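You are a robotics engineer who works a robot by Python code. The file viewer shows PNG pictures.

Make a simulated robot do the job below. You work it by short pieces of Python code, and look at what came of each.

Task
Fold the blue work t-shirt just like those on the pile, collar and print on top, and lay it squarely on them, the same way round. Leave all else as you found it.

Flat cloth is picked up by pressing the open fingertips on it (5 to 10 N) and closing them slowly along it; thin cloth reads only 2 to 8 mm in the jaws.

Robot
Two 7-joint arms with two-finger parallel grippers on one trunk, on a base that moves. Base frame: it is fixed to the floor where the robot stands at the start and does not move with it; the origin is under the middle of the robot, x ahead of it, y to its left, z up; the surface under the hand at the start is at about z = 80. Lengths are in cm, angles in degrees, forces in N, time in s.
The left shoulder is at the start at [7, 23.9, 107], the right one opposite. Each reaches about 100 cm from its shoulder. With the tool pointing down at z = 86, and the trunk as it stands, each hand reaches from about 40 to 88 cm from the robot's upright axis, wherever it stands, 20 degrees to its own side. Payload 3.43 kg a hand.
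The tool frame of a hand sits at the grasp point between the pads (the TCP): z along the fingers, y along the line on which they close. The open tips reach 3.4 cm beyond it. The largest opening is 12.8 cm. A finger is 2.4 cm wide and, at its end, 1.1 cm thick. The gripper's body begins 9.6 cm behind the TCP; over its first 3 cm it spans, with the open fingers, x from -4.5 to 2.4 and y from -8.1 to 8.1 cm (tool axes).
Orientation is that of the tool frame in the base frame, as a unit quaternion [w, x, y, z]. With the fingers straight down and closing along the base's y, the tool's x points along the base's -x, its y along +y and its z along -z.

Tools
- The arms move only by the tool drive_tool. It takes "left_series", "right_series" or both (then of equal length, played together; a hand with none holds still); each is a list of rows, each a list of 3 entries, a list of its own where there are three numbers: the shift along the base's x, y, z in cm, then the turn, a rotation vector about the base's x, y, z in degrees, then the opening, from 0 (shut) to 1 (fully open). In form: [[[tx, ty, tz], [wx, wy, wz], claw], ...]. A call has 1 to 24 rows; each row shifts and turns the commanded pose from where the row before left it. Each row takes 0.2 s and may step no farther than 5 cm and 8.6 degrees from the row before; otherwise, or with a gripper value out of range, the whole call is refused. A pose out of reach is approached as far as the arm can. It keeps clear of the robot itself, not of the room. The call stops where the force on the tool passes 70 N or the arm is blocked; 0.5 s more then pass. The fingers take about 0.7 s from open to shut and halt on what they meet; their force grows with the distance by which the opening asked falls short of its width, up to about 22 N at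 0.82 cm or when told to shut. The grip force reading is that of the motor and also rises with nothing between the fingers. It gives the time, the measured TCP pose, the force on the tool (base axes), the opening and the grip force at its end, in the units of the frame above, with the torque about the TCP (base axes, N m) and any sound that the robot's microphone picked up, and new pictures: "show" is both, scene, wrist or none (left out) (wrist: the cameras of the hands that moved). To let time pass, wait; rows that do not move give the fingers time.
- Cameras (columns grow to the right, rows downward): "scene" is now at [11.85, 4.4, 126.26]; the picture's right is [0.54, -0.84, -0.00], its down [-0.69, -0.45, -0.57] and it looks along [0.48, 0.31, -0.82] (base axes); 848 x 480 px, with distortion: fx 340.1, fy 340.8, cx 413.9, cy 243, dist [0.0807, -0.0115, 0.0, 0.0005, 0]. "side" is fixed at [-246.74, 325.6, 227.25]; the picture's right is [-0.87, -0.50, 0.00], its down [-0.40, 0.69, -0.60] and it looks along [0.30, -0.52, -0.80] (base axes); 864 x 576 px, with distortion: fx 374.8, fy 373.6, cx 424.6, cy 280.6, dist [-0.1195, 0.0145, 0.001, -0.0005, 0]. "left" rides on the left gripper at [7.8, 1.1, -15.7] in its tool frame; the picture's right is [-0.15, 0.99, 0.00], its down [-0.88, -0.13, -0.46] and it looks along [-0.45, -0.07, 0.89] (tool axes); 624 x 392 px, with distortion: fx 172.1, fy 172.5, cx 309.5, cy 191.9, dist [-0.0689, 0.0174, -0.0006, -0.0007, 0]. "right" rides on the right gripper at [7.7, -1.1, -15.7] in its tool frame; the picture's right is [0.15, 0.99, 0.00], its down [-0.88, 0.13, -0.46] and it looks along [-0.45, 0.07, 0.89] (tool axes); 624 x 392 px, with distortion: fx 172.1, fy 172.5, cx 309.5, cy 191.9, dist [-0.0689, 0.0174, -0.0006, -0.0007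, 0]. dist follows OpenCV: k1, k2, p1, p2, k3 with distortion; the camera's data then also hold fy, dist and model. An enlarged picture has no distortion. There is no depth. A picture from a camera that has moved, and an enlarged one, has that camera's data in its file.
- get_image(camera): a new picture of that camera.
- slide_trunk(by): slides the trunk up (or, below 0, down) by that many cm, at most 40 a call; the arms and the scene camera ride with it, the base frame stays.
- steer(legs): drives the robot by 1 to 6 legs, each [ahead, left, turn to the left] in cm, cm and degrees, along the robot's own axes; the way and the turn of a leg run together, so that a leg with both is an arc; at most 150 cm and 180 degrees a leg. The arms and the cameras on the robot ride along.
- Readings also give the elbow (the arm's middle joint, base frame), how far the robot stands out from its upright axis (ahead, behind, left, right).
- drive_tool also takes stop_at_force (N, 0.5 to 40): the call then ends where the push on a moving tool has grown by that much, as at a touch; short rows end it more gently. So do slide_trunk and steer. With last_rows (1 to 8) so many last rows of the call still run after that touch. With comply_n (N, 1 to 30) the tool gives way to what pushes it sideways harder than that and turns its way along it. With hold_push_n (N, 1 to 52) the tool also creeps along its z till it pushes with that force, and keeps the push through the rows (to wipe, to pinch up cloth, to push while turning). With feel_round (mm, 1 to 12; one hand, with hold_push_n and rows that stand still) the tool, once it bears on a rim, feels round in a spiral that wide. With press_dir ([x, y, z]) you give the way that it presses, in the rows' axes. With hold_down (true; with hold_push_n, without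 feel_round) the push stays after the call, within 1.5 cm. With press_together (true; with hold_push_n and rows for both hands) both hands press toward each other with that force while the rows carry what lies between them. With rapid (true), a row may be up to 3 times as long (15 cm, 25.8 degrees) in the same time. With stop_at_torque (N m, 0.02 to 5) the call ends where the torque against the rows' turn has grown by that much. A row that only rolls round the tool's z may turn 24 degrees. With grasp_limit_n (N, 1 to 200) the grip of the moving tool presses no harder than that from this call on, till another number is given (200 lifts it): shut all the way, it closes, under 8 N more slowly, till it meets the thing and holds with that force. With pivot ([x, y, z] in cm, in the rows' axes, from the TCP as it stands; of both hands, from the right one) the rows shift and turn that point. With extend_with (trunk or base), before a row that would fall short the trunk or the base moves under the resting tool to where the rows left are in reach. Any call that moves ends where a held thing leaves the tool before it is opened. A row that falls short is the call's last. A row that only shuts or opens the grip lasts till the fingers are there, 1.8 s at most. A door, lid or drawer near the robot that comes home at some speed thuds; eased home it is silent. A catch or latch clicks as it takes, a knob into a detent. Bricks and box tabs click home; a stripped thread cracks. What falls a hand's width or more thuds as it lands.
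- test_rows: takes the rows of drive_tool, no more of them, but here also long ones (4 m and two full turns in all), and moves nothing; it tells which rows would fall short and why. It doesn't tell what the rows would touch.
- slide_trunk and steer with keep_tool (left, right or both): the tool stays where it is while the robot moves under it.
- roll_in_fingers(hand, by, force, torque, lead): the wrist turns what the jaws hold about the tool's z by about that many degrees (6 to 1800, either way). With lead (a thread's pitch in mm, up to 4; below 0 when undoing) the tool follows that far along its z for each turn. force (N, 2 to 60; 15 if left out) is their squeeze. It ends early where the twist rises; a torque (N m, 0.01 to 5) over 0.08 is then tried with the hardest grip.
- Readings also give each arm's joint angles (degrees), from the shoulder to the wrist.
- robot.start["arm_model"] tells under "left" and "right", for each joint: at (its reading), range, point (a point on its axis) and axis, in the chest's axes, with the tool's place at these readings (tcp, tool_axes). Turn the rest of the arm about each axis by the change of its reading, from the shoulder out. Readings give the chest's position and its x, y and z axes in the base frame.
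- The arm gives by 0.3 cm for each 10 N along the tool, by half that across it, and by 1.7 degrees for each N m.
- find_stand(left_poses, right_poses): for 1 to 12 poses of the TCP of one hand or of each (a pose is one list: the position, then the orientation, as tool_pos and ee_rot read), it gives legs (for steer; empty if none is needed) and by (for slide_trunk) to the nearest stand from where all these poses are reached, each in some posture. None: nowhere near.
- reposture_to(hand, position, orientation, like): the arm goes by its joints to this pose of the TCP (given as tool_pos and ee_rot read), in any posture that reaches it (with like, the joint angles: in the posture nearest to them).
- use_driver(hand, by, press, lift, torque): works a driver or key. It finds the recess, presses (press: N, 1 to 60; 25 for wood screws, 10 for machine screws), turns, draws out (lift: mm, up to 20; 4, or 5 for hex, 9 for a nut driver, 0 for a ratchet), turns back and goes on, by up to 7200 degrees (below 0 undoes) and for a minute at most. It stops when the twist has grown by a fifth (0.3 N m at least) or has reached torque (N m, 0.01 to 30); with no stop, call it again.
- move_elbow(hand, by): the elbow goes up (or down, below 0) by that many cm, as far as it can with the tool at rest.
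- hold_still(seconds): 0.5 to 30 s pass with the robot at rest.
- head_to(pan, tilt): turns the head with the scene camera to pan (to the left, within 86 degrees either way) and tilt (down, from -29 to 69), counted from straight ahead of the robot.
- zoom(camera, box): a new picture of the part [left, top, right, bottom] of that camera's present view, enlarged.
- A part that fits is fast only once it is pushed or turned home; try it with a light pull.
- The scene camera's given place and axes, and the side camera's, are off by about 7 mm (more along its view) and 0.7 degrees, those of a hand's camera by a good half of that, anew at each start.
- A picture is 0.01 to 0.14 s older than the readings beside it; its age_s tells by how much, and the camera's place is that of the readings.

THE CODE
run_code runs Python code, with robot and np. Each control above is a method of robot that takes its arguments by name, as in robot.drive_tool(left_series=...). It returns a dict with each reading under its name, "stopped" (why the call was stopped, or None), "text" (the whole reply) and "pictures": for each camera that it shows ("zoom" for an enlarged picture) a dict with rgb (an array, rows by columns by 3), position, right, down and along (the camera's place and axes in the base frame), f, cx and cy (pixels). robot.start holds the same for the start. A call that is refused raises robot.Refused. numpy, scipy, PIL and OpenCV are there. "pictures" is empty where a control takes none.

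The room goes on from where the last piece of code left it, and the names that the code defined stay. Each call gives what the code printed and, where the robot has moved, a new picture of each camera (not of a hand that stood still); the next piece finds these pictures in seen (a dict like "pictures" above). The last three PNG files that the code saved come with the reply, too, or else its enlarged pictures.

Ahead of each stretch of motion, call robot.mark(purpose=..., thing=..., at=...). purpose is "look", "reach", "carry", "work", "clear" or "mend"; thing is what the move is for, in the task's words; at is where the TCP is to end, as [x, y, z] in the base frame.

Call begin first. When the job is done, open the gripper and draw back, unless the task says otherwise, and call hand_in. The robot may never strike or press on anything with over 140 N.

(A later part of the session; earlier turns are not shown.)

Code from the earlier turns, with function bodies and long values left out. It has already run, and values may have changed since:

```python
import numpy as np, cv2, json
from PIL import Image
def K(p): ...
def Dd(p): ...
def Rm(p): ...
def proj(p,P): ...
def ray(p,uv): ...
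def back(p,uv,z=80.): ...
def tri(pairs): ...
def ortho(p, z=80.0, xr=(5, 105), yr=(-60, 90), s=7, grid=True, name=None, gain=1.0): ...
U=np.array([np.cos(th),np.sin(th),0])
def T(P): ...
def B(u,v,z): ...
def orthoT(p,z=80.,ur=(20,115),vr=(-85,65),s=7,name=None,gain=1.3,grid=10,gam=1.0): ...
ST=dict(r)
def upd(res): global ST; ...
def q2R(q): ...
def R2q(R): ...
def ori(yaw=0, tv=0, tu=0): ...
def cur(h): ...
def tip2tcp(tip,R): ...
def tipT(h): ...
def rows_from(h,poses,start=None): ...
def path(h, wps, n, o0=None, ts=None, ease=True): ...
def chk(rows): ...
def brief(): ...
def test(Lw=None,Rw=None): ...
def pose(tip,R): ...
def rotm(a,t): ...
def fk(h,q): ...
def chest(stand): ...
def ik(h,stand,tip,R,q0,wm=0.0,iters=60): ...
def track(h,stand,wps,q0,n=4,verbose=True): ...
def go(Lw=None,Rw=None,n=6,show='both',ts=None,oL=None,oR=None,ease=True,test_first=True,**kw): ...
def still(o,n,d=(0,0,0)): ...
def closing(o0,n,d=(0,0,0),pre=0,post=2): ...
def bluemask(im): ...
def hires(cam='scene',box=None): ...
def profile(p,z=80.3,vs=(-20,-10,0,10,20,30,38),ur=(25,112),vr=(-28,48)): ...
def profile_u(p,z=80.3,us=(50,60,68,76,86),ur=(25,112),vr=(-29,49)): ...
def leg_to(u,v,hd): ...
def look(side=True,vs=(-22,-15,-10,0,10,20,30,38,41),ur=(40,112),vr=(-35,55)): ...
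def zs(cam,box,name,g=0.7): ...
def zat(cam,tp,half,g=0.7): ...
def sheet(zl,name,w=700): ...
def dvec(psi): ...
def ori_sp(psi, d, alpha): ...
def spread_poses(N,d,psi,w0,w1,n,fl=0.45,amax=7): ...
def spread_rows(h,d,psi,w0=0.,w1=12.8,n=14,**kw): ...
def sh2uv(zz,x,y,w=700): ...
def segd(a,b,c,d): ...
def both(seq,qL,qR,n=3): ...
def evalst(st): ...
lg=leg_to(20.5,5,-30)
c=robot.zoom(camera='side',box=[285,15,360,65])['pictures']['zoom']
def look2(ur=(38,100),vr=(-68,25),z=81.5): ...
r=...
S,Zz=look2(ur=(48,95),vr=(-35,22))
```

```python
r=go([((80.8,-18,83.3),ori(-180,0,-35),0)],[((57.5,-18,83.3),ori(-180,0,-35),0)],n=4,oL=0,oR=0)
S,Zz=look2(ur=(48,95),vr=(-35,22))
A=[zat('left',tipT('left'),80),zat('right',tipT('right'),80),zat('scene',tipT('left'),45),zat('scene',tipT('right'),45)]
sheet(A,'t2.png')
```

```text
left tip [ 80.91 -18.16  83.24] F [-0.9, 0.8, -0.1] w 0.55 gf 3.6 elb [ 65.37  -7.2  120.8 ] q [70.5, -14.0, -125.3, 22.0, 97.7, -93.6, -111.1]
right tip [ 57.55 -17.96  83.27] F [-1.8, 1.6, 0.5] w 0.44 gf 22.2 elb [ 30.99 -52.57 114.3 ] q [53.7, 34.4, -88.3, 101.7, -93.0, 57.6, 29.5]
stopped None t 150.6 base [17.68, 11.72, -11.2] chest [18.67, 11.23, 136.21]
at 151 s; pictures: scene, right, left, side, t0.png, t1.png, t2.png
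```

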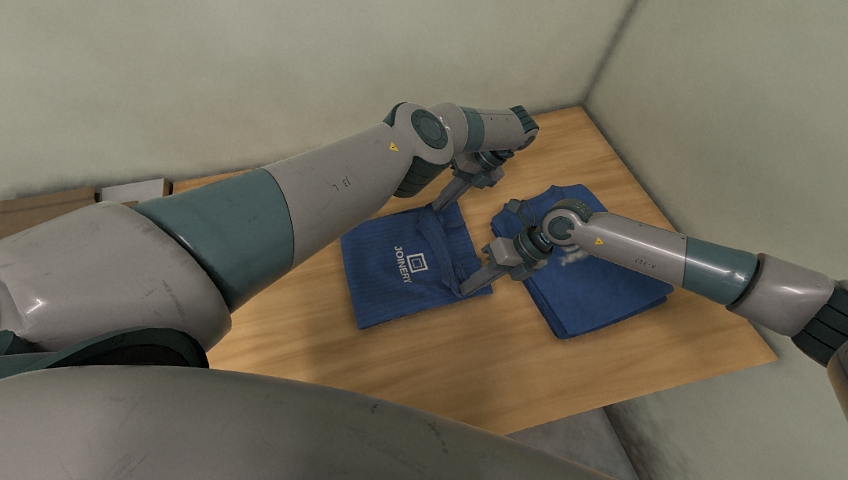

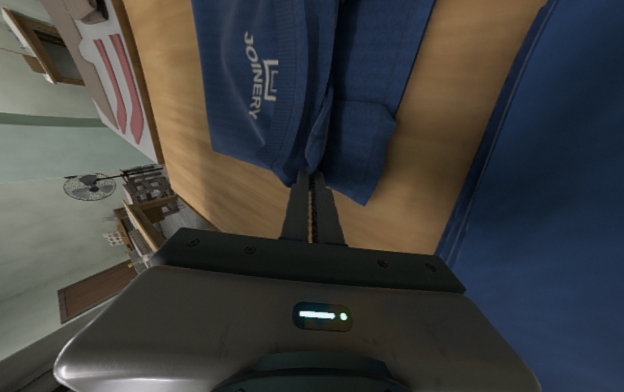

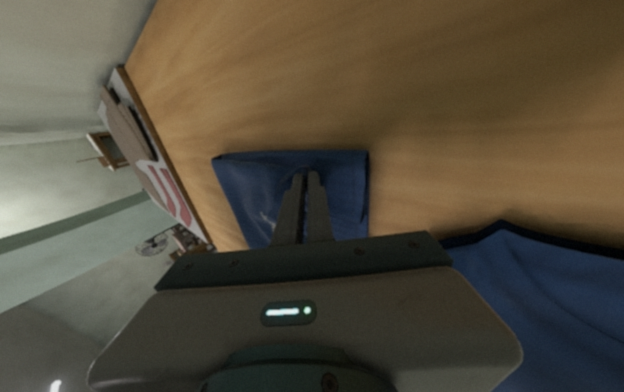

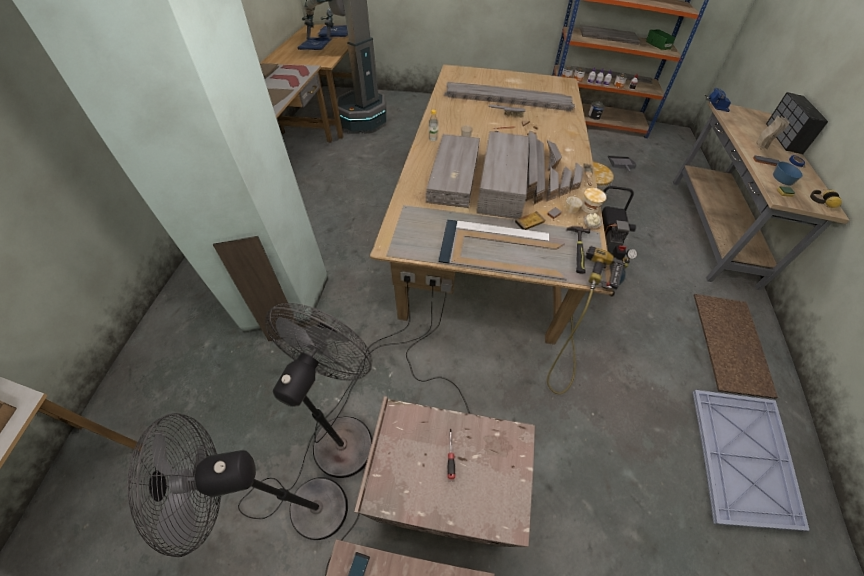

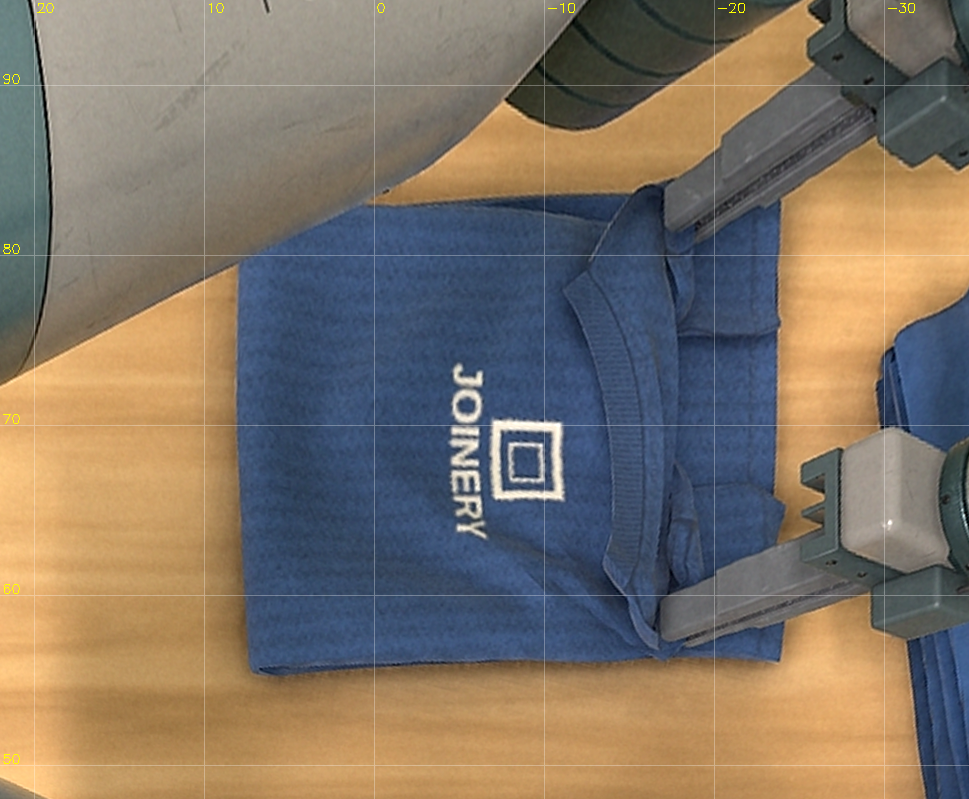

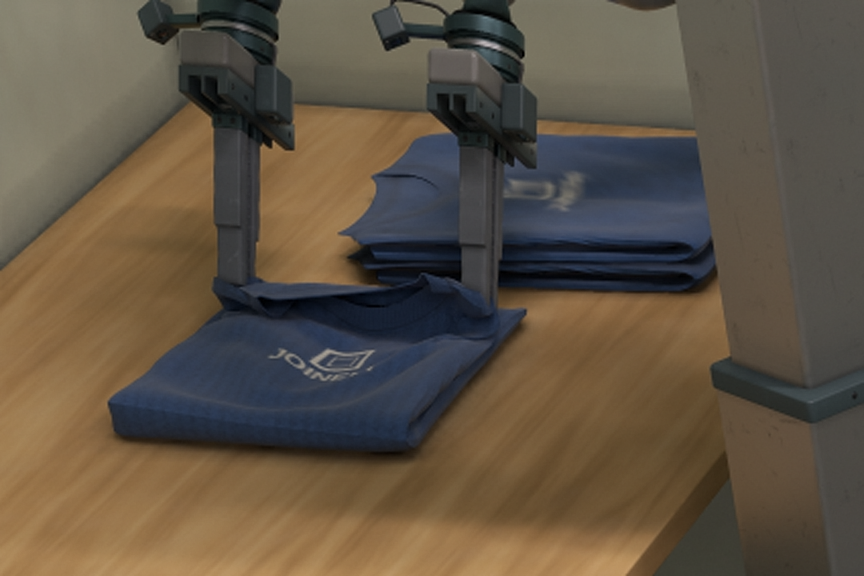

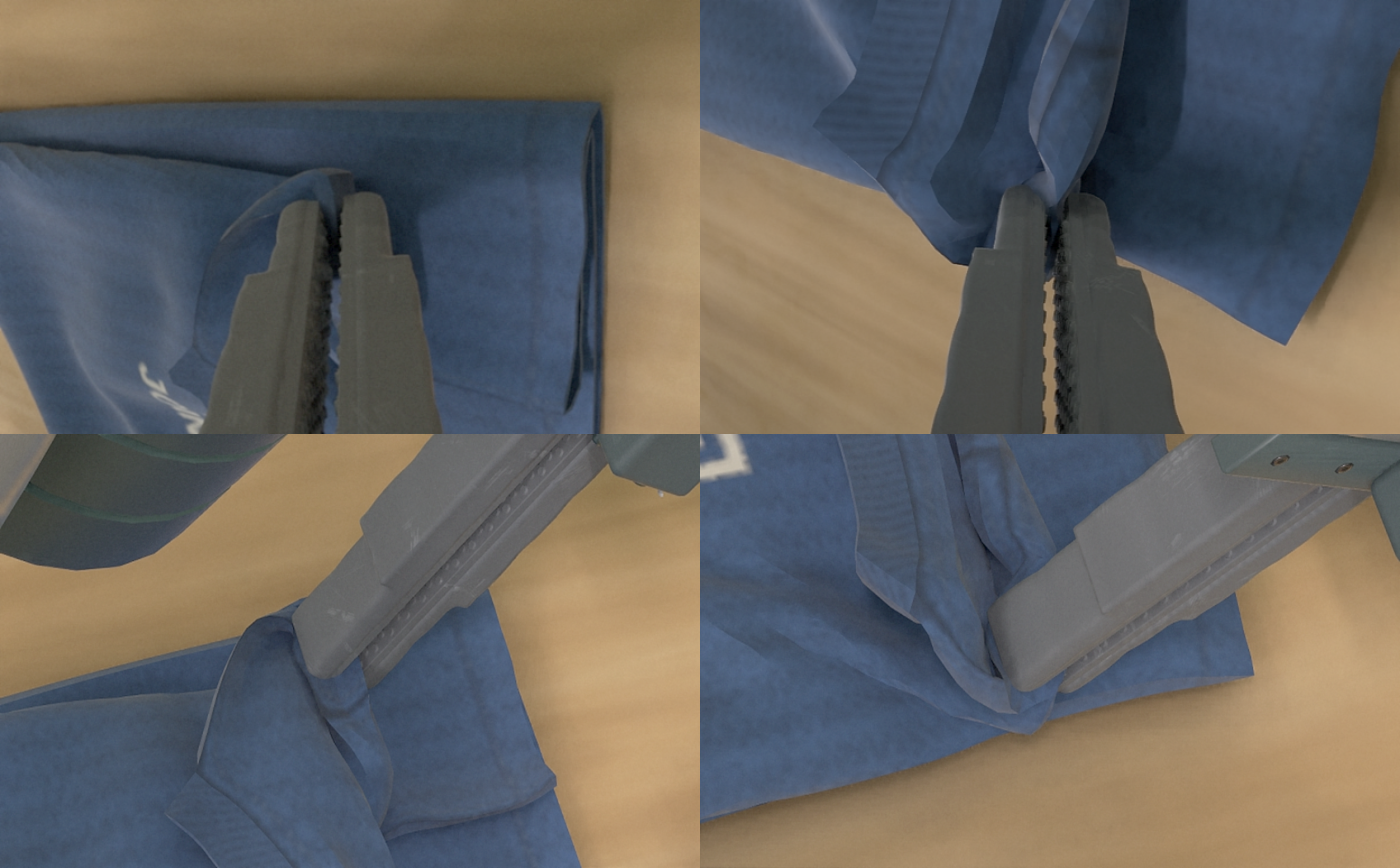

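```python
robot.mark(purpose='clear',thing='shoulders of the blue t-shirt',at=list(tip2tcp(B(79,-14,88),ori(-180))))
r=go([((80.9,-18.3,83.4),ori(-180,0,-34),2.6)],[((57.5,-18.2,83.4),ori(-180,0,-34),2.6)],n=4,oL=0.55,oR=0.45,show='none',ease=False)
dS=np.array([0,-1.,0]); RS=ori_sp(-180,dS,7)
r=go([((80.6,-19.6,86.8),ori(-180,0,-22),2.6),((79.8,-14,89.5),ori(-180,0,-5),1.5),((79,-8.5,87),RS,0)],
     [((57.8,-19.6,86.8),ori(-180,0,-22),2.6),((58.6,-14,89.5),ori(-180,0,-5),1.5),((59.3,-9.5,87),RS,0)],n=12,ts=[.28,.65,1])
S,Zz=look2(ur=(48,95),vr=(-35,22))
zl=robot.zoom(camera='left',box=[170,60,470,250])['pictures']['zoom']; zr=robot.zoom(camera='right',box=[170,60,470,250])['pictures']['zoom']
a=orthoT(zl,83,ur=(66,90),vr=(-28,0),s=20,gain=2); b=orthoT(zr,83,ur=(50,74),vr=(-28,0),s=20,gain=2)
Image.fromarray(np.hstack([a,b])).save('t2.png')
```

```text
left tip [ 80.75 -18.12  83.48] F [-0.2, 0.6, 0.3] w 2.63 gf 0.1 elb [ 67.23  -6.03 122.  ] q [72.5, -11.4, -124.5, 29.1, 97.8, -92.3, -107.3]
right tip [ 57.42 -18.25  83.42] F [-2.8, 0.7, -0.6] w 2.55 gf 0.1 elb [ 30.93 -52.76 114.6 ] q [54.1, 34.7, -88.6, 102.7, -94.3, 57.8, 30.4]
stopped None t 152.6 base [17.68, 11.72, -11.2] chest [18.68, 11.22, 136.21]
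left tip [78.99 -8.47 87.04] F [0.7, 0.2, -0.3] w 0.0 gf 15.9 elb [ 81.07  24.78 130.2 ] q [82.7, 35.6, -115.4, 102.5, 75.1, -55.4, -78.6]
right tip [59.29 -9.44 86.96] F [0.8, -0.4, 0.5] w 0.0 gf 17.5 elb [ 49.29 -38.11 118.2 ] q [66.1, 4.2, -102.0, 108.2, -118.7, 92.3, 78.6]
stopped None t 156.4 base [17.68, 11.72, -11.2] chest [18.7, 11.51, 136.21]
at 156 s; pictures: scene, right, left, side, t0.png, t1.png, t2.png
```

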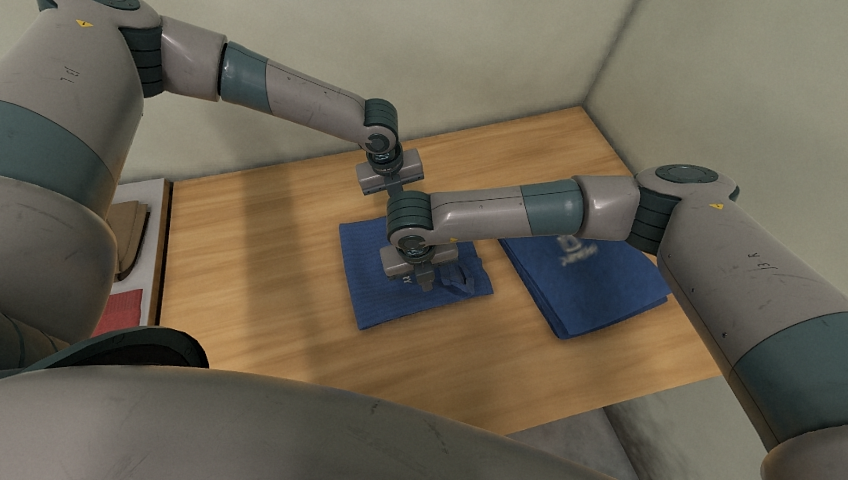

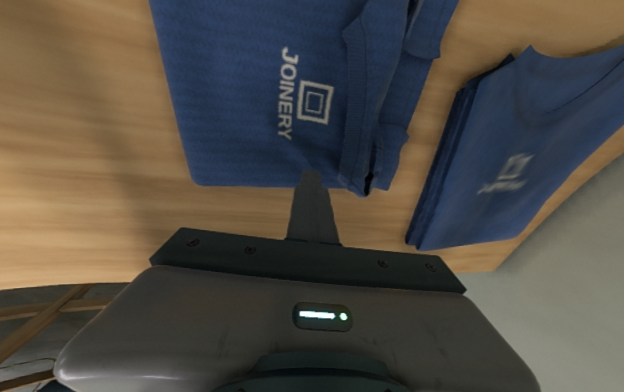

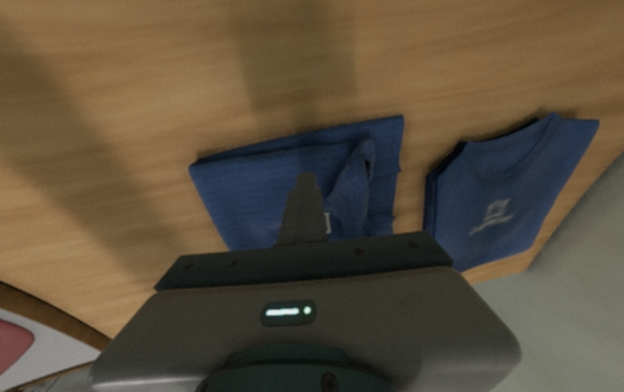

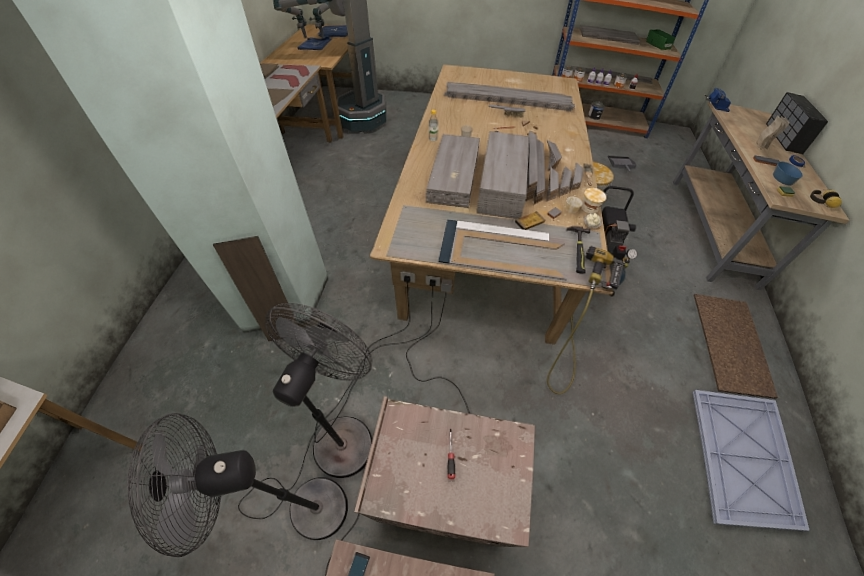

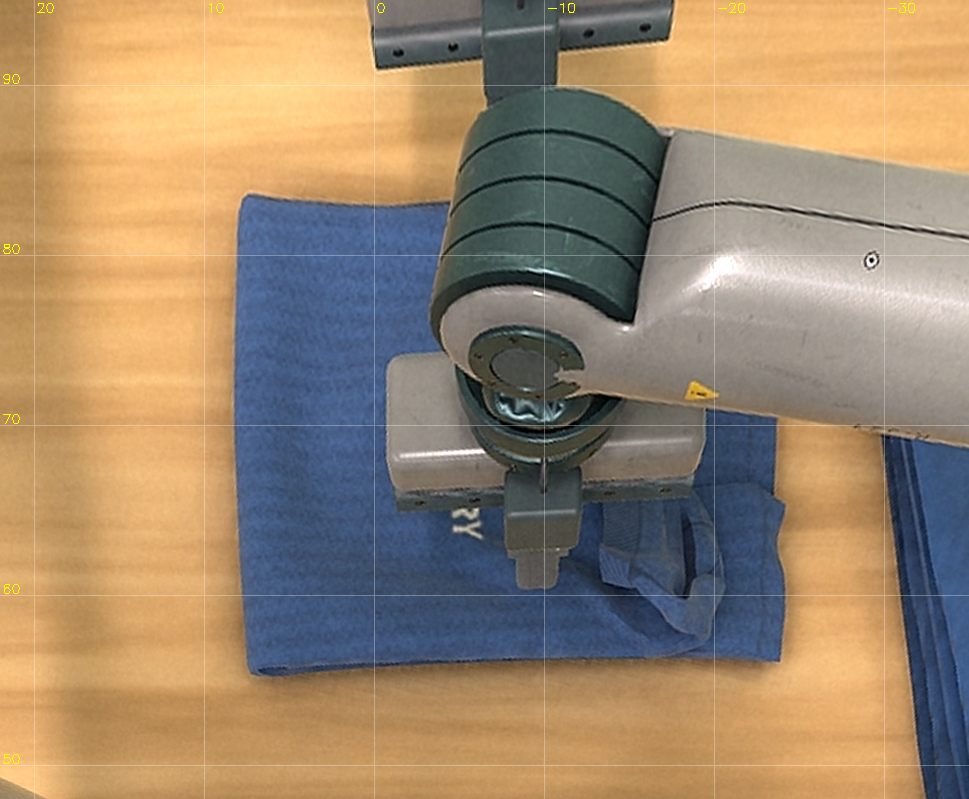

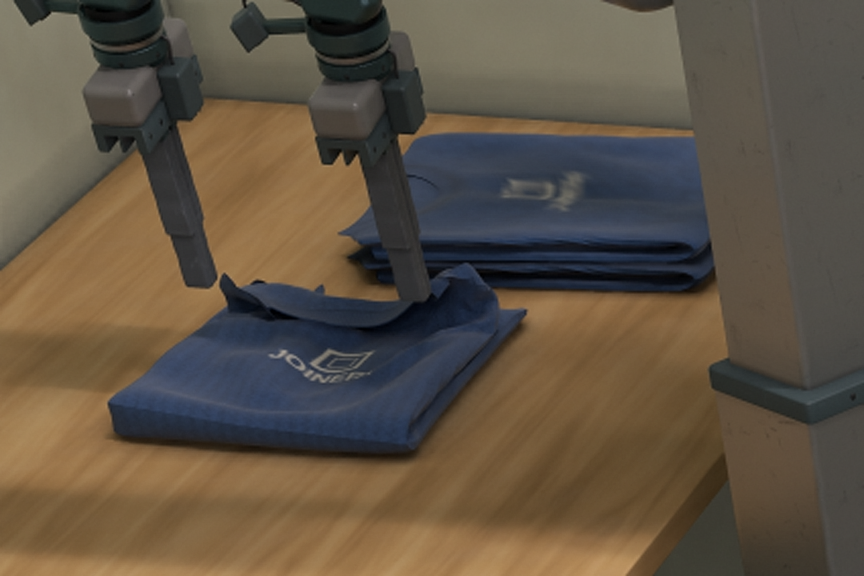

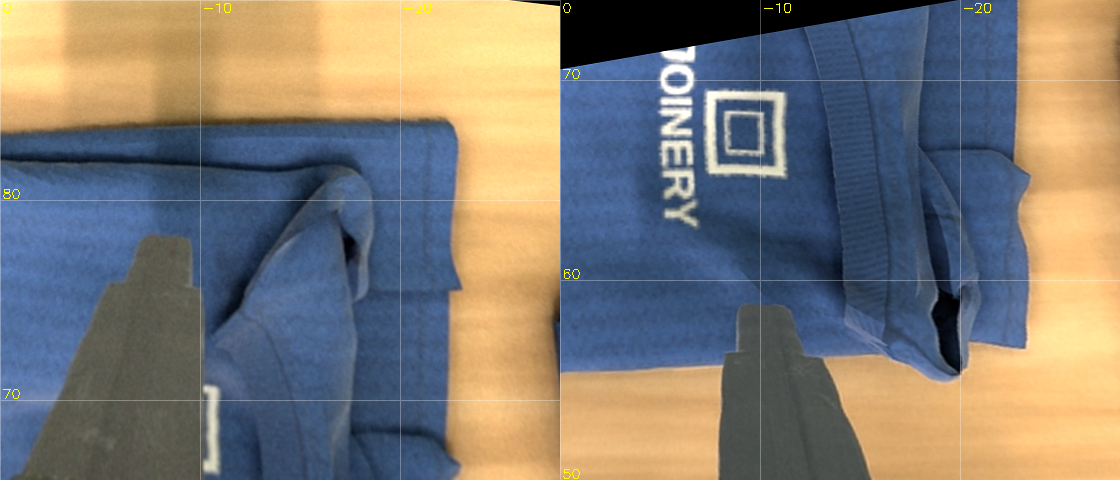

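```python
robot.mark(purpose='work',thing='collar and shoulders of the blue t-shirt, smoothed flat',at=list(tip2tcp(B(79,-17.5,81.2),RS)))
r=go([((79,-11.0,84),RS,0),((79,-11.0,81.5),RS,0)],[((59.3,-10.8,84),RS,0),((59.3,-10.8,81.5),RS,0)],n=6,ts=[.55,1],show='none',oL=0,oR=0)
r=upd(robot.drive_tool(left_series=still(0,7),right_series=still(0,7),hold_push_n=6,show='none')); brief()
if ST['left_contact_force'][2]>3.5 and ST['right_contact_force'][2]>3.5:
    Lr=spread_rows('left',dS,-180,0,12.8,16,fl=0.7,amax=7); Rr=spread_rows('right',dS,-180,0,12.8,16,fl=0.7,amax=7)
    r=upd(robot.drive_tool(left_series=Lr+still(12.8,1),right_series=Rr+still(12.8,1),hold_push_n=6,show='both')); brief()
S,Zz=look2(ur=(48,95),vr=(-35,22))
A=[zat('left',tipT('left'),130),zat('right',tipT('right')+[4,0,0],150)]
sheet(A,'t2.png')
```

```text
left tip [ 79.02 -11.05  81.59] F [0.1, 0.1, 0.1] w 0.0 gf 15.9 elb [ 80.4   20.89 126.7 ] q [77.8, 29.9, -116.5, 94.1, 73.2, -52.1, -78.9]
right tip [ 59.29 -10.83  81.51] F [0.7, 0.5, 1.4] w 0.0 gf 17.5 elb [ 47.62 -38.39 115.6 ] q [62.4, 5.6, -105.2, 103.3, -123.4, 87.6, 75.2]
stopped None t 158.1 base [17.68, 11.72, -11.2] chest [18.68, 11.49, 136.28]
left tip [ 78.99 -11.07  81.15] F [-0.7, 1.4, 4.7] w 0.0 gf 16.2 elb [ 80.34  20.7  126.4 ] q [77.3, 29.7, -116.5, 93.5, 73.1, -51.8, -79.2]
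right tip [ 59.28 -10.89  81.16] F [0.7, 1.0, 4.2] w 0.0 gf 17.7 elb [ 47.49 -38.46 115.5 ] q [62.1, 5.7, -105.4, 102.9, -123.7, 87.2, 74.9]
stopped None t 159.7 base [17.68, 11.72, -11.2] chest [18.6, 11.51, 136.28]
left tip [ 78.99 -17.42  81.29] F [-0.2, 2.4, 4.5] w 12.8 gf 0.4 elb [ 78.99  12.82 125.7 ] q [77.0, 19.0, -114.5, 81.8, 79.8, -58.3, -82.6]
right tip [ 59.32 -17.18  81.28] F [-0.2, 2.8, 4.0] w 12.8 gf 0.6 elb [ 43.57 -44.85 116.8 ] q [63.4, 15.8, -103.5, 105.7, -122.1, 80.8, 67.2]
stopped None t 163.6 base [17.68, 11.73, -11.2] chest [18.61, 11.44, 136.28]
at 164 s; pictures: scene, right, left, side, t0.png, t1.png, t2.png
```

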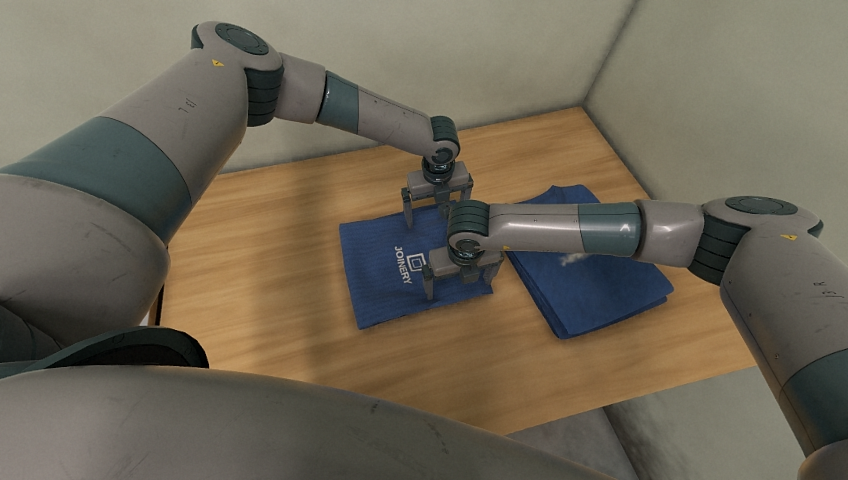

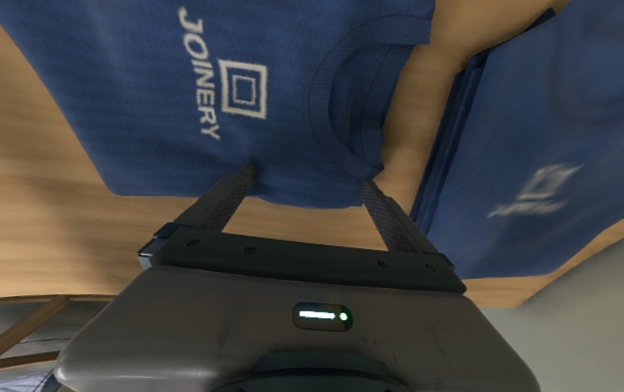

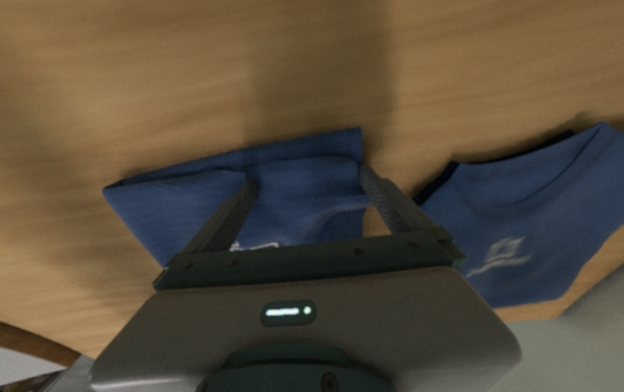

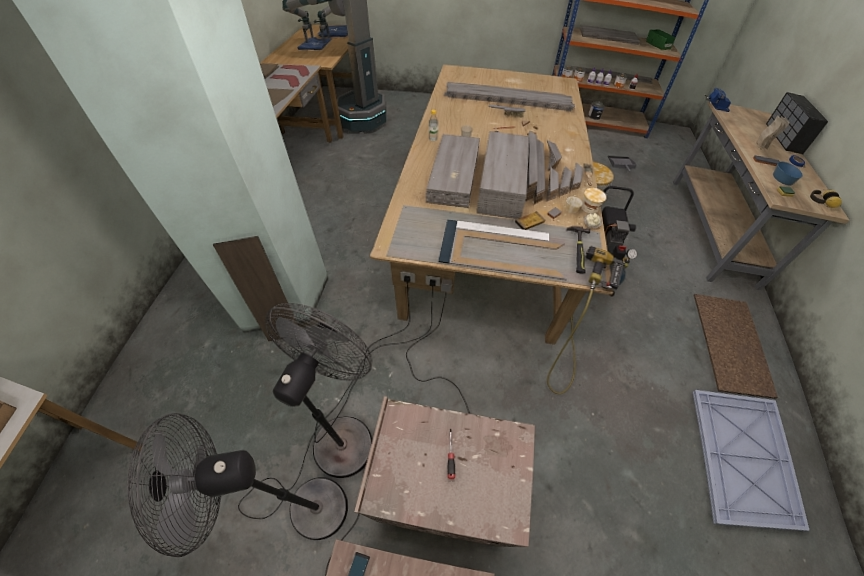

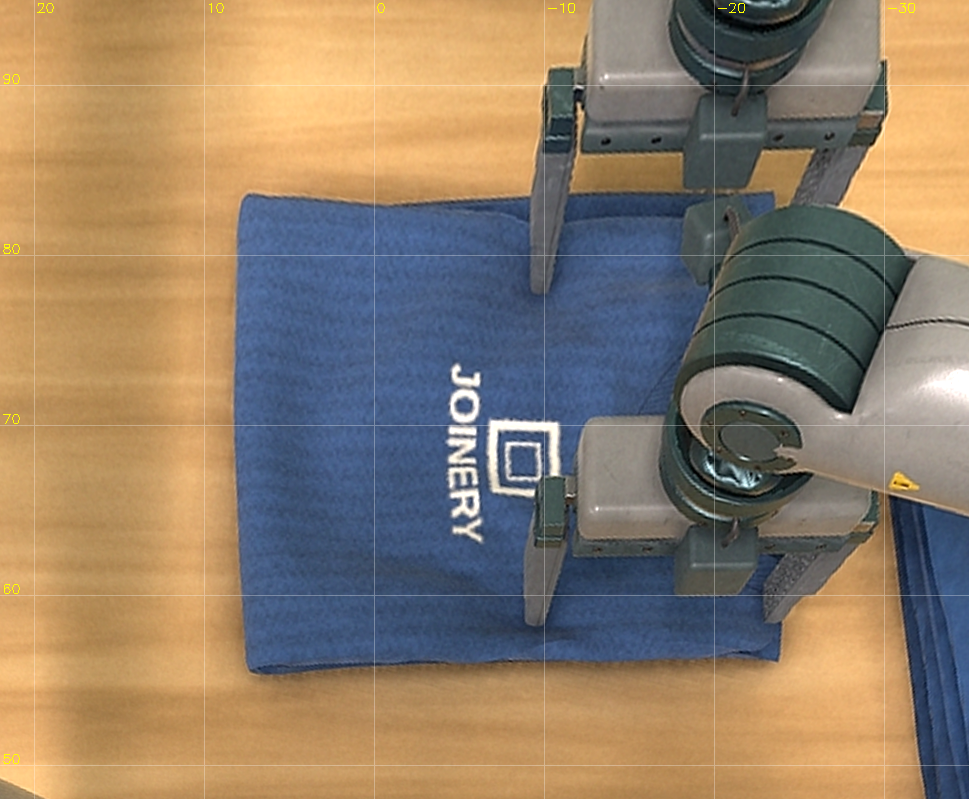

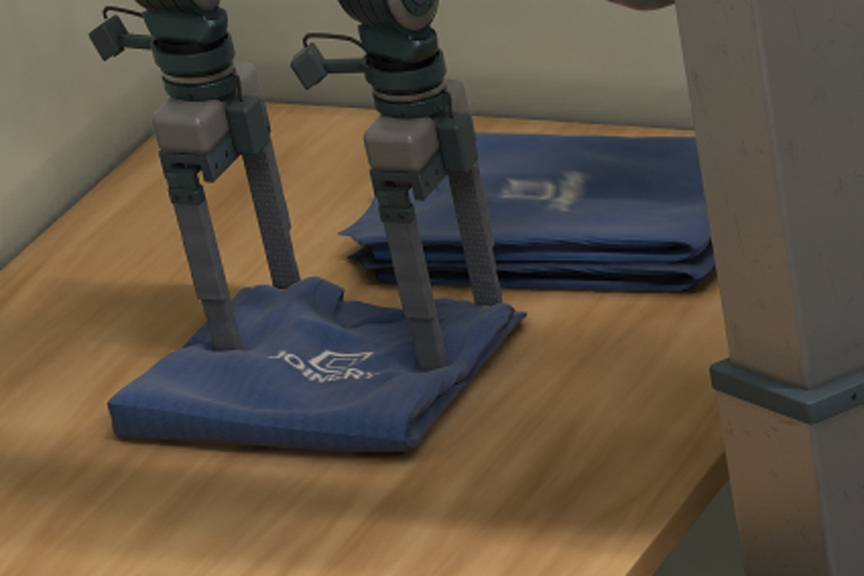

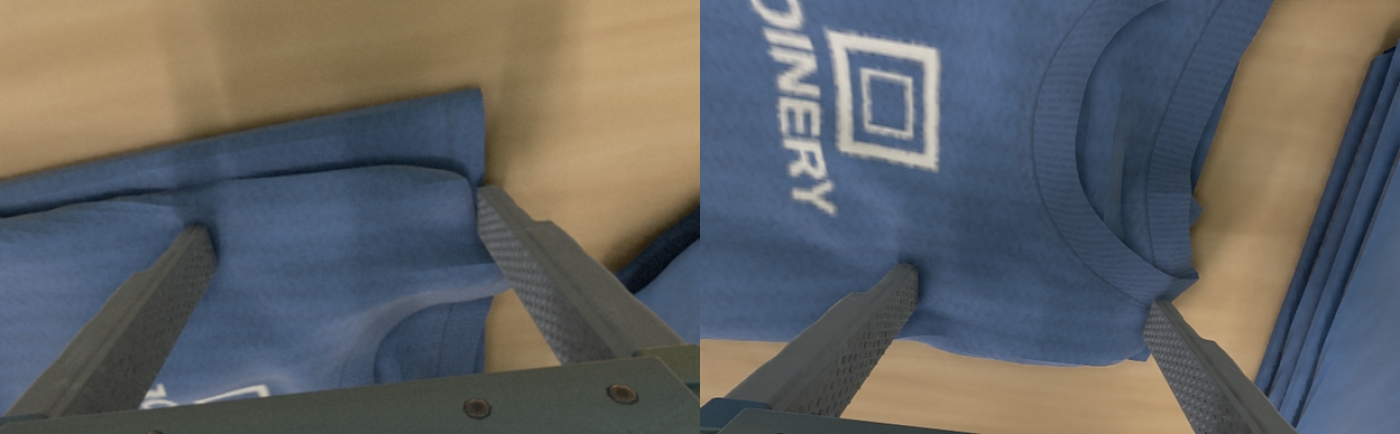

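```python
robot.mark(purpose='reach',thing='folded blue t-shirt, at its shoulders',at=list(tip2tcp(B(80,-17.5,81),ori(-180))))
L0=tipT('left'); Rt0=tipT('right')
r=go([(L0+[0,0,3.5],cur('left')[1],12.8),((80,-17.3,86),ori(-180),7.5)],[(Rt0+[0,0,3.5],cur('right')[1],12.8),((58.4,-17.3,86),ori(-180),7.5)],n=7,ts=[.5,1])
S,Zz=look2(ur=(48,95),vr=(-35,22))
zl=robot.zoom(camera='left',box=[130,60,490,260])['pictures']['zoom']; zr=robot.zoom(camera='right',box=[130,20,490,240])['pictures']['zoom']
a=orthoT(zl,81.7,ur=(64,90),vr=(-30,0),s=20,gain=2); b=orthoT(zr,81.7,ur=(52,78),vr=(-30,0),s=20,gain=2)
Image.fromarray(np.hstack([a,b])).save('t2.png')
```

```text
left tip [ 80.02 -17.44  85.84] F [0.3, 0.0, -0.2] w 7.55 gf 0.0 elb [ 79.81  13.39 128.4 ] q [80.7, 20.2, -112.6, 84.3, 82.7, -62.7, -82.9]
right tip [ 58.41 -17.51  85.84] F [0.3, 1.4, -0.1] w 7.55 gf 0.0 elb [ 42.97 -46.97 118.9 ] q [66.0, 18.8, -100.5, 112.4, -118.8, 83.0, 68.5]
stopped None t 165.5 base [17.68, 11.72, -11.2] chest [18.7, 11.39, 136.27]
at 166 s; pictures: scene, right, left, side, t0.png, t1.png, t2.png
```

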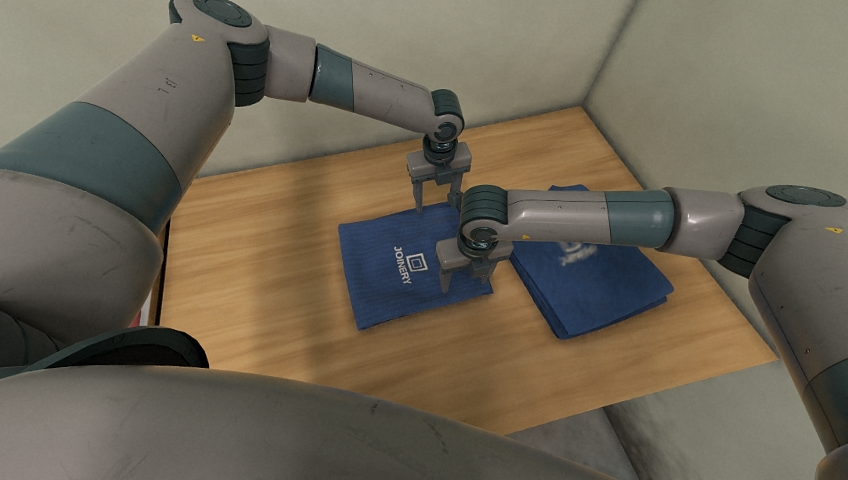

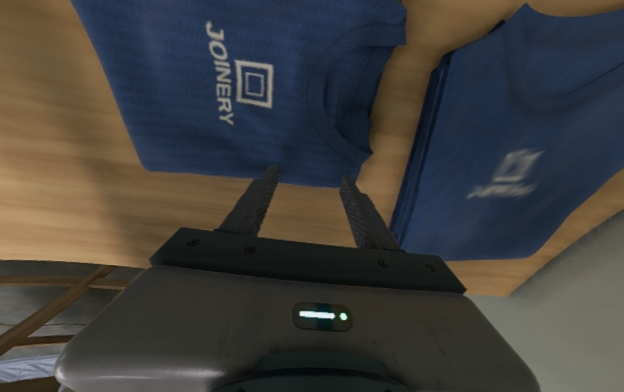

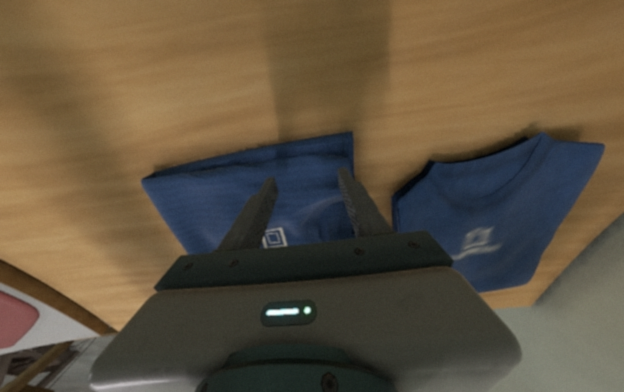

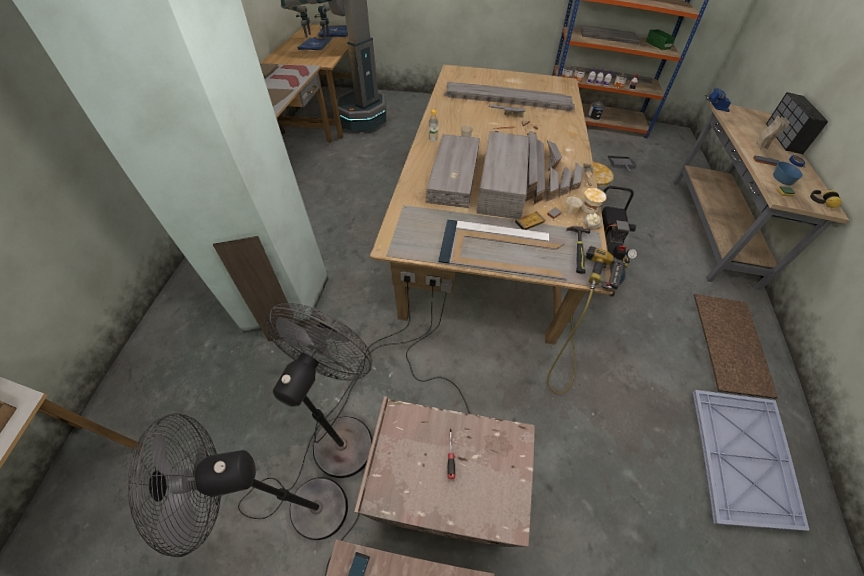

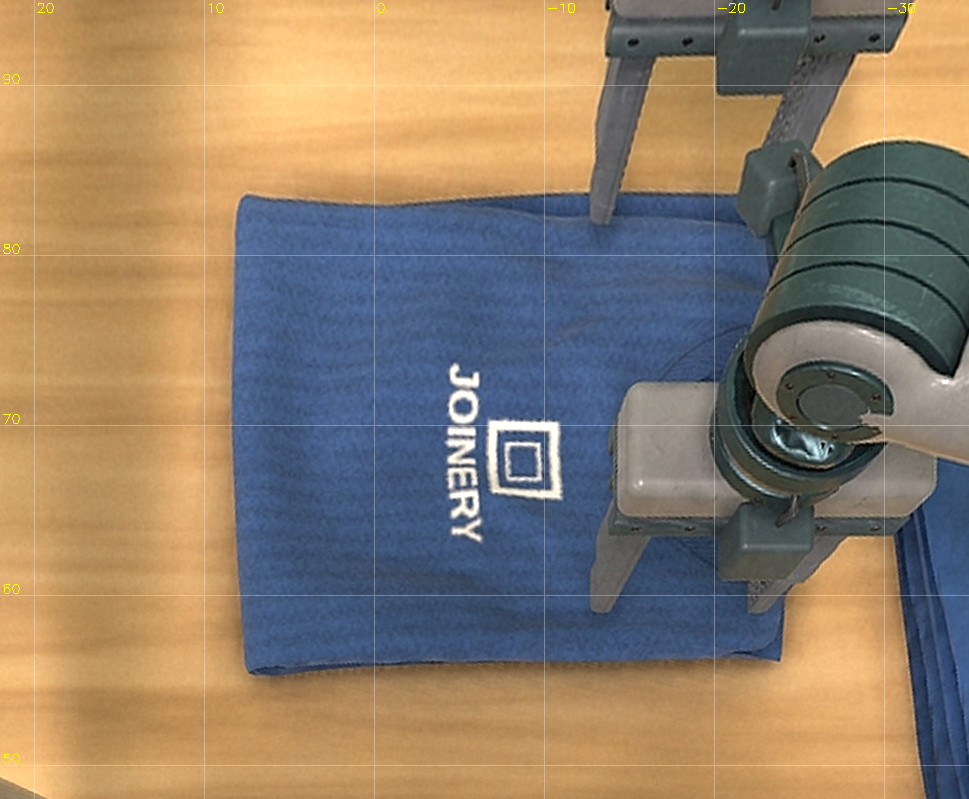

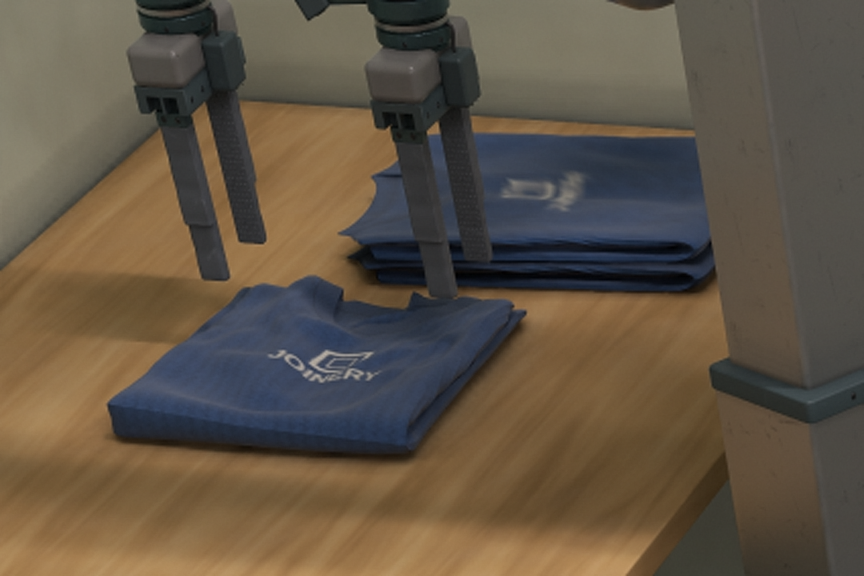

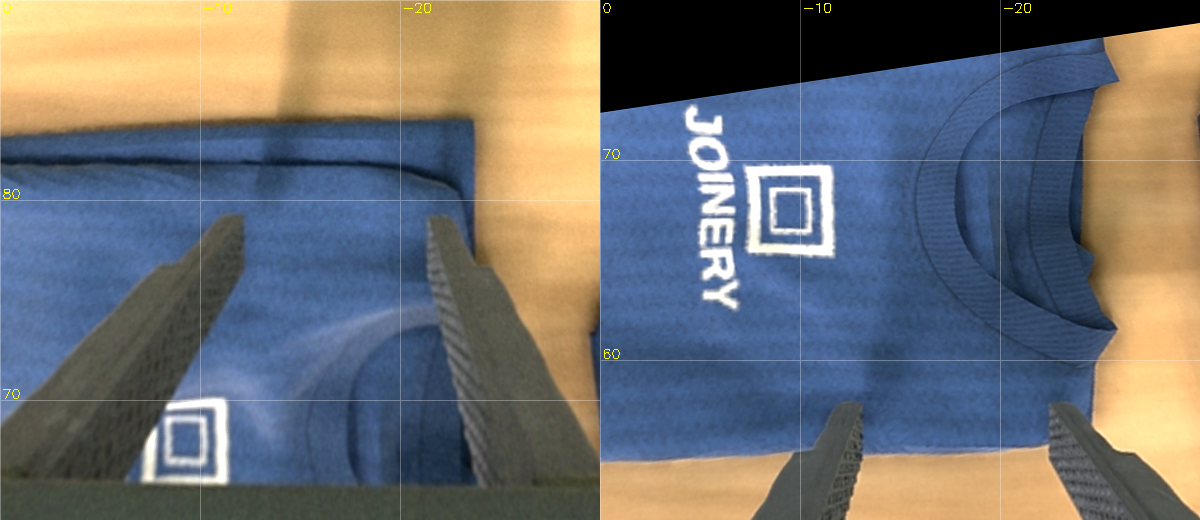

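```python
r=go([((79,-17.4,81.6),ori(-180),7.5)],[((58.3,-17.5,81.6),ori(-180),7.5)],n=5,show='none')
Lr=still(7.5,6)+still(7.5,5,1.8*U/5)+still(7.5,1)
r=upd(robot.drive_tool(left_series=Lr,right_series=still(7.5,len(Lr)),hold_push_n=3,show='both')); brief()
S,Zz=look2(ur=(48,95),vr=(-35,22))
zl=robot.zoom(camera='left',box=[130,60,490,260])['pictures']['zoom']; zr=robot.zoom(camera='right',box=[130,0,490,240])['pictures']['zoom']
a=orthoT(zl,81.3,ur=(64,90),vr=(-30,0),s=20,gain=2); b=orthoT(zr,81.3,ur=(52,78),vr=(-30,0),s=20,gain=2)
Image.fromarray(np.hstack([a,b])).save('t2.png')
```

```text
left tip [ 79.02 -17.44  81.6 ] F [0.5, 0.6, 0.0] w 7.55 gf 0.1 elb [ 78.92  12.   125.9 ] q [77.7, 18.0, -114.7, 81.1, 81.1, -60.3, -82.7]
right tip [ 58.26 -17.48  81.61] F [0.7, 0.3, 1.2] w 7.55 gf 0.1 elb [ 42.31 -46.11 116.5 ] q [62.8, 18.2, -102.2, 107.9, -121.4, 80.2, 66.4]
stopped None t 167.1 base [17.68, 11.72, -11.2] chest [18.7, 11.38, 136.14]
left tip [ 80.7  -17.43  81.04] F [-1.3, -0.3, 1.9] w 7.51 gf 0.0 elb [ 78.8   11.94 125.3 ] q [76.8, 17.8, -113.9, 77.3, 82.4, -60.2, -86.5]
right tip [ 58.28 -17.51  81.38] F [0.7, 0.0, 1.7] w 7.55 gf 0.0 elb [ 42.21 -46.08 116.4 ] q [62.6, 18.1, -102.3, 107.6, -121.5, 79.9, 66.1]
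stopped None t 169.9 base [17.68, 11.72, -11.2] chest [18.64, 11.38, 136.14]
at 170 s; pictures: scene, right, left, side, t0.png, t1.png, t2.png
```

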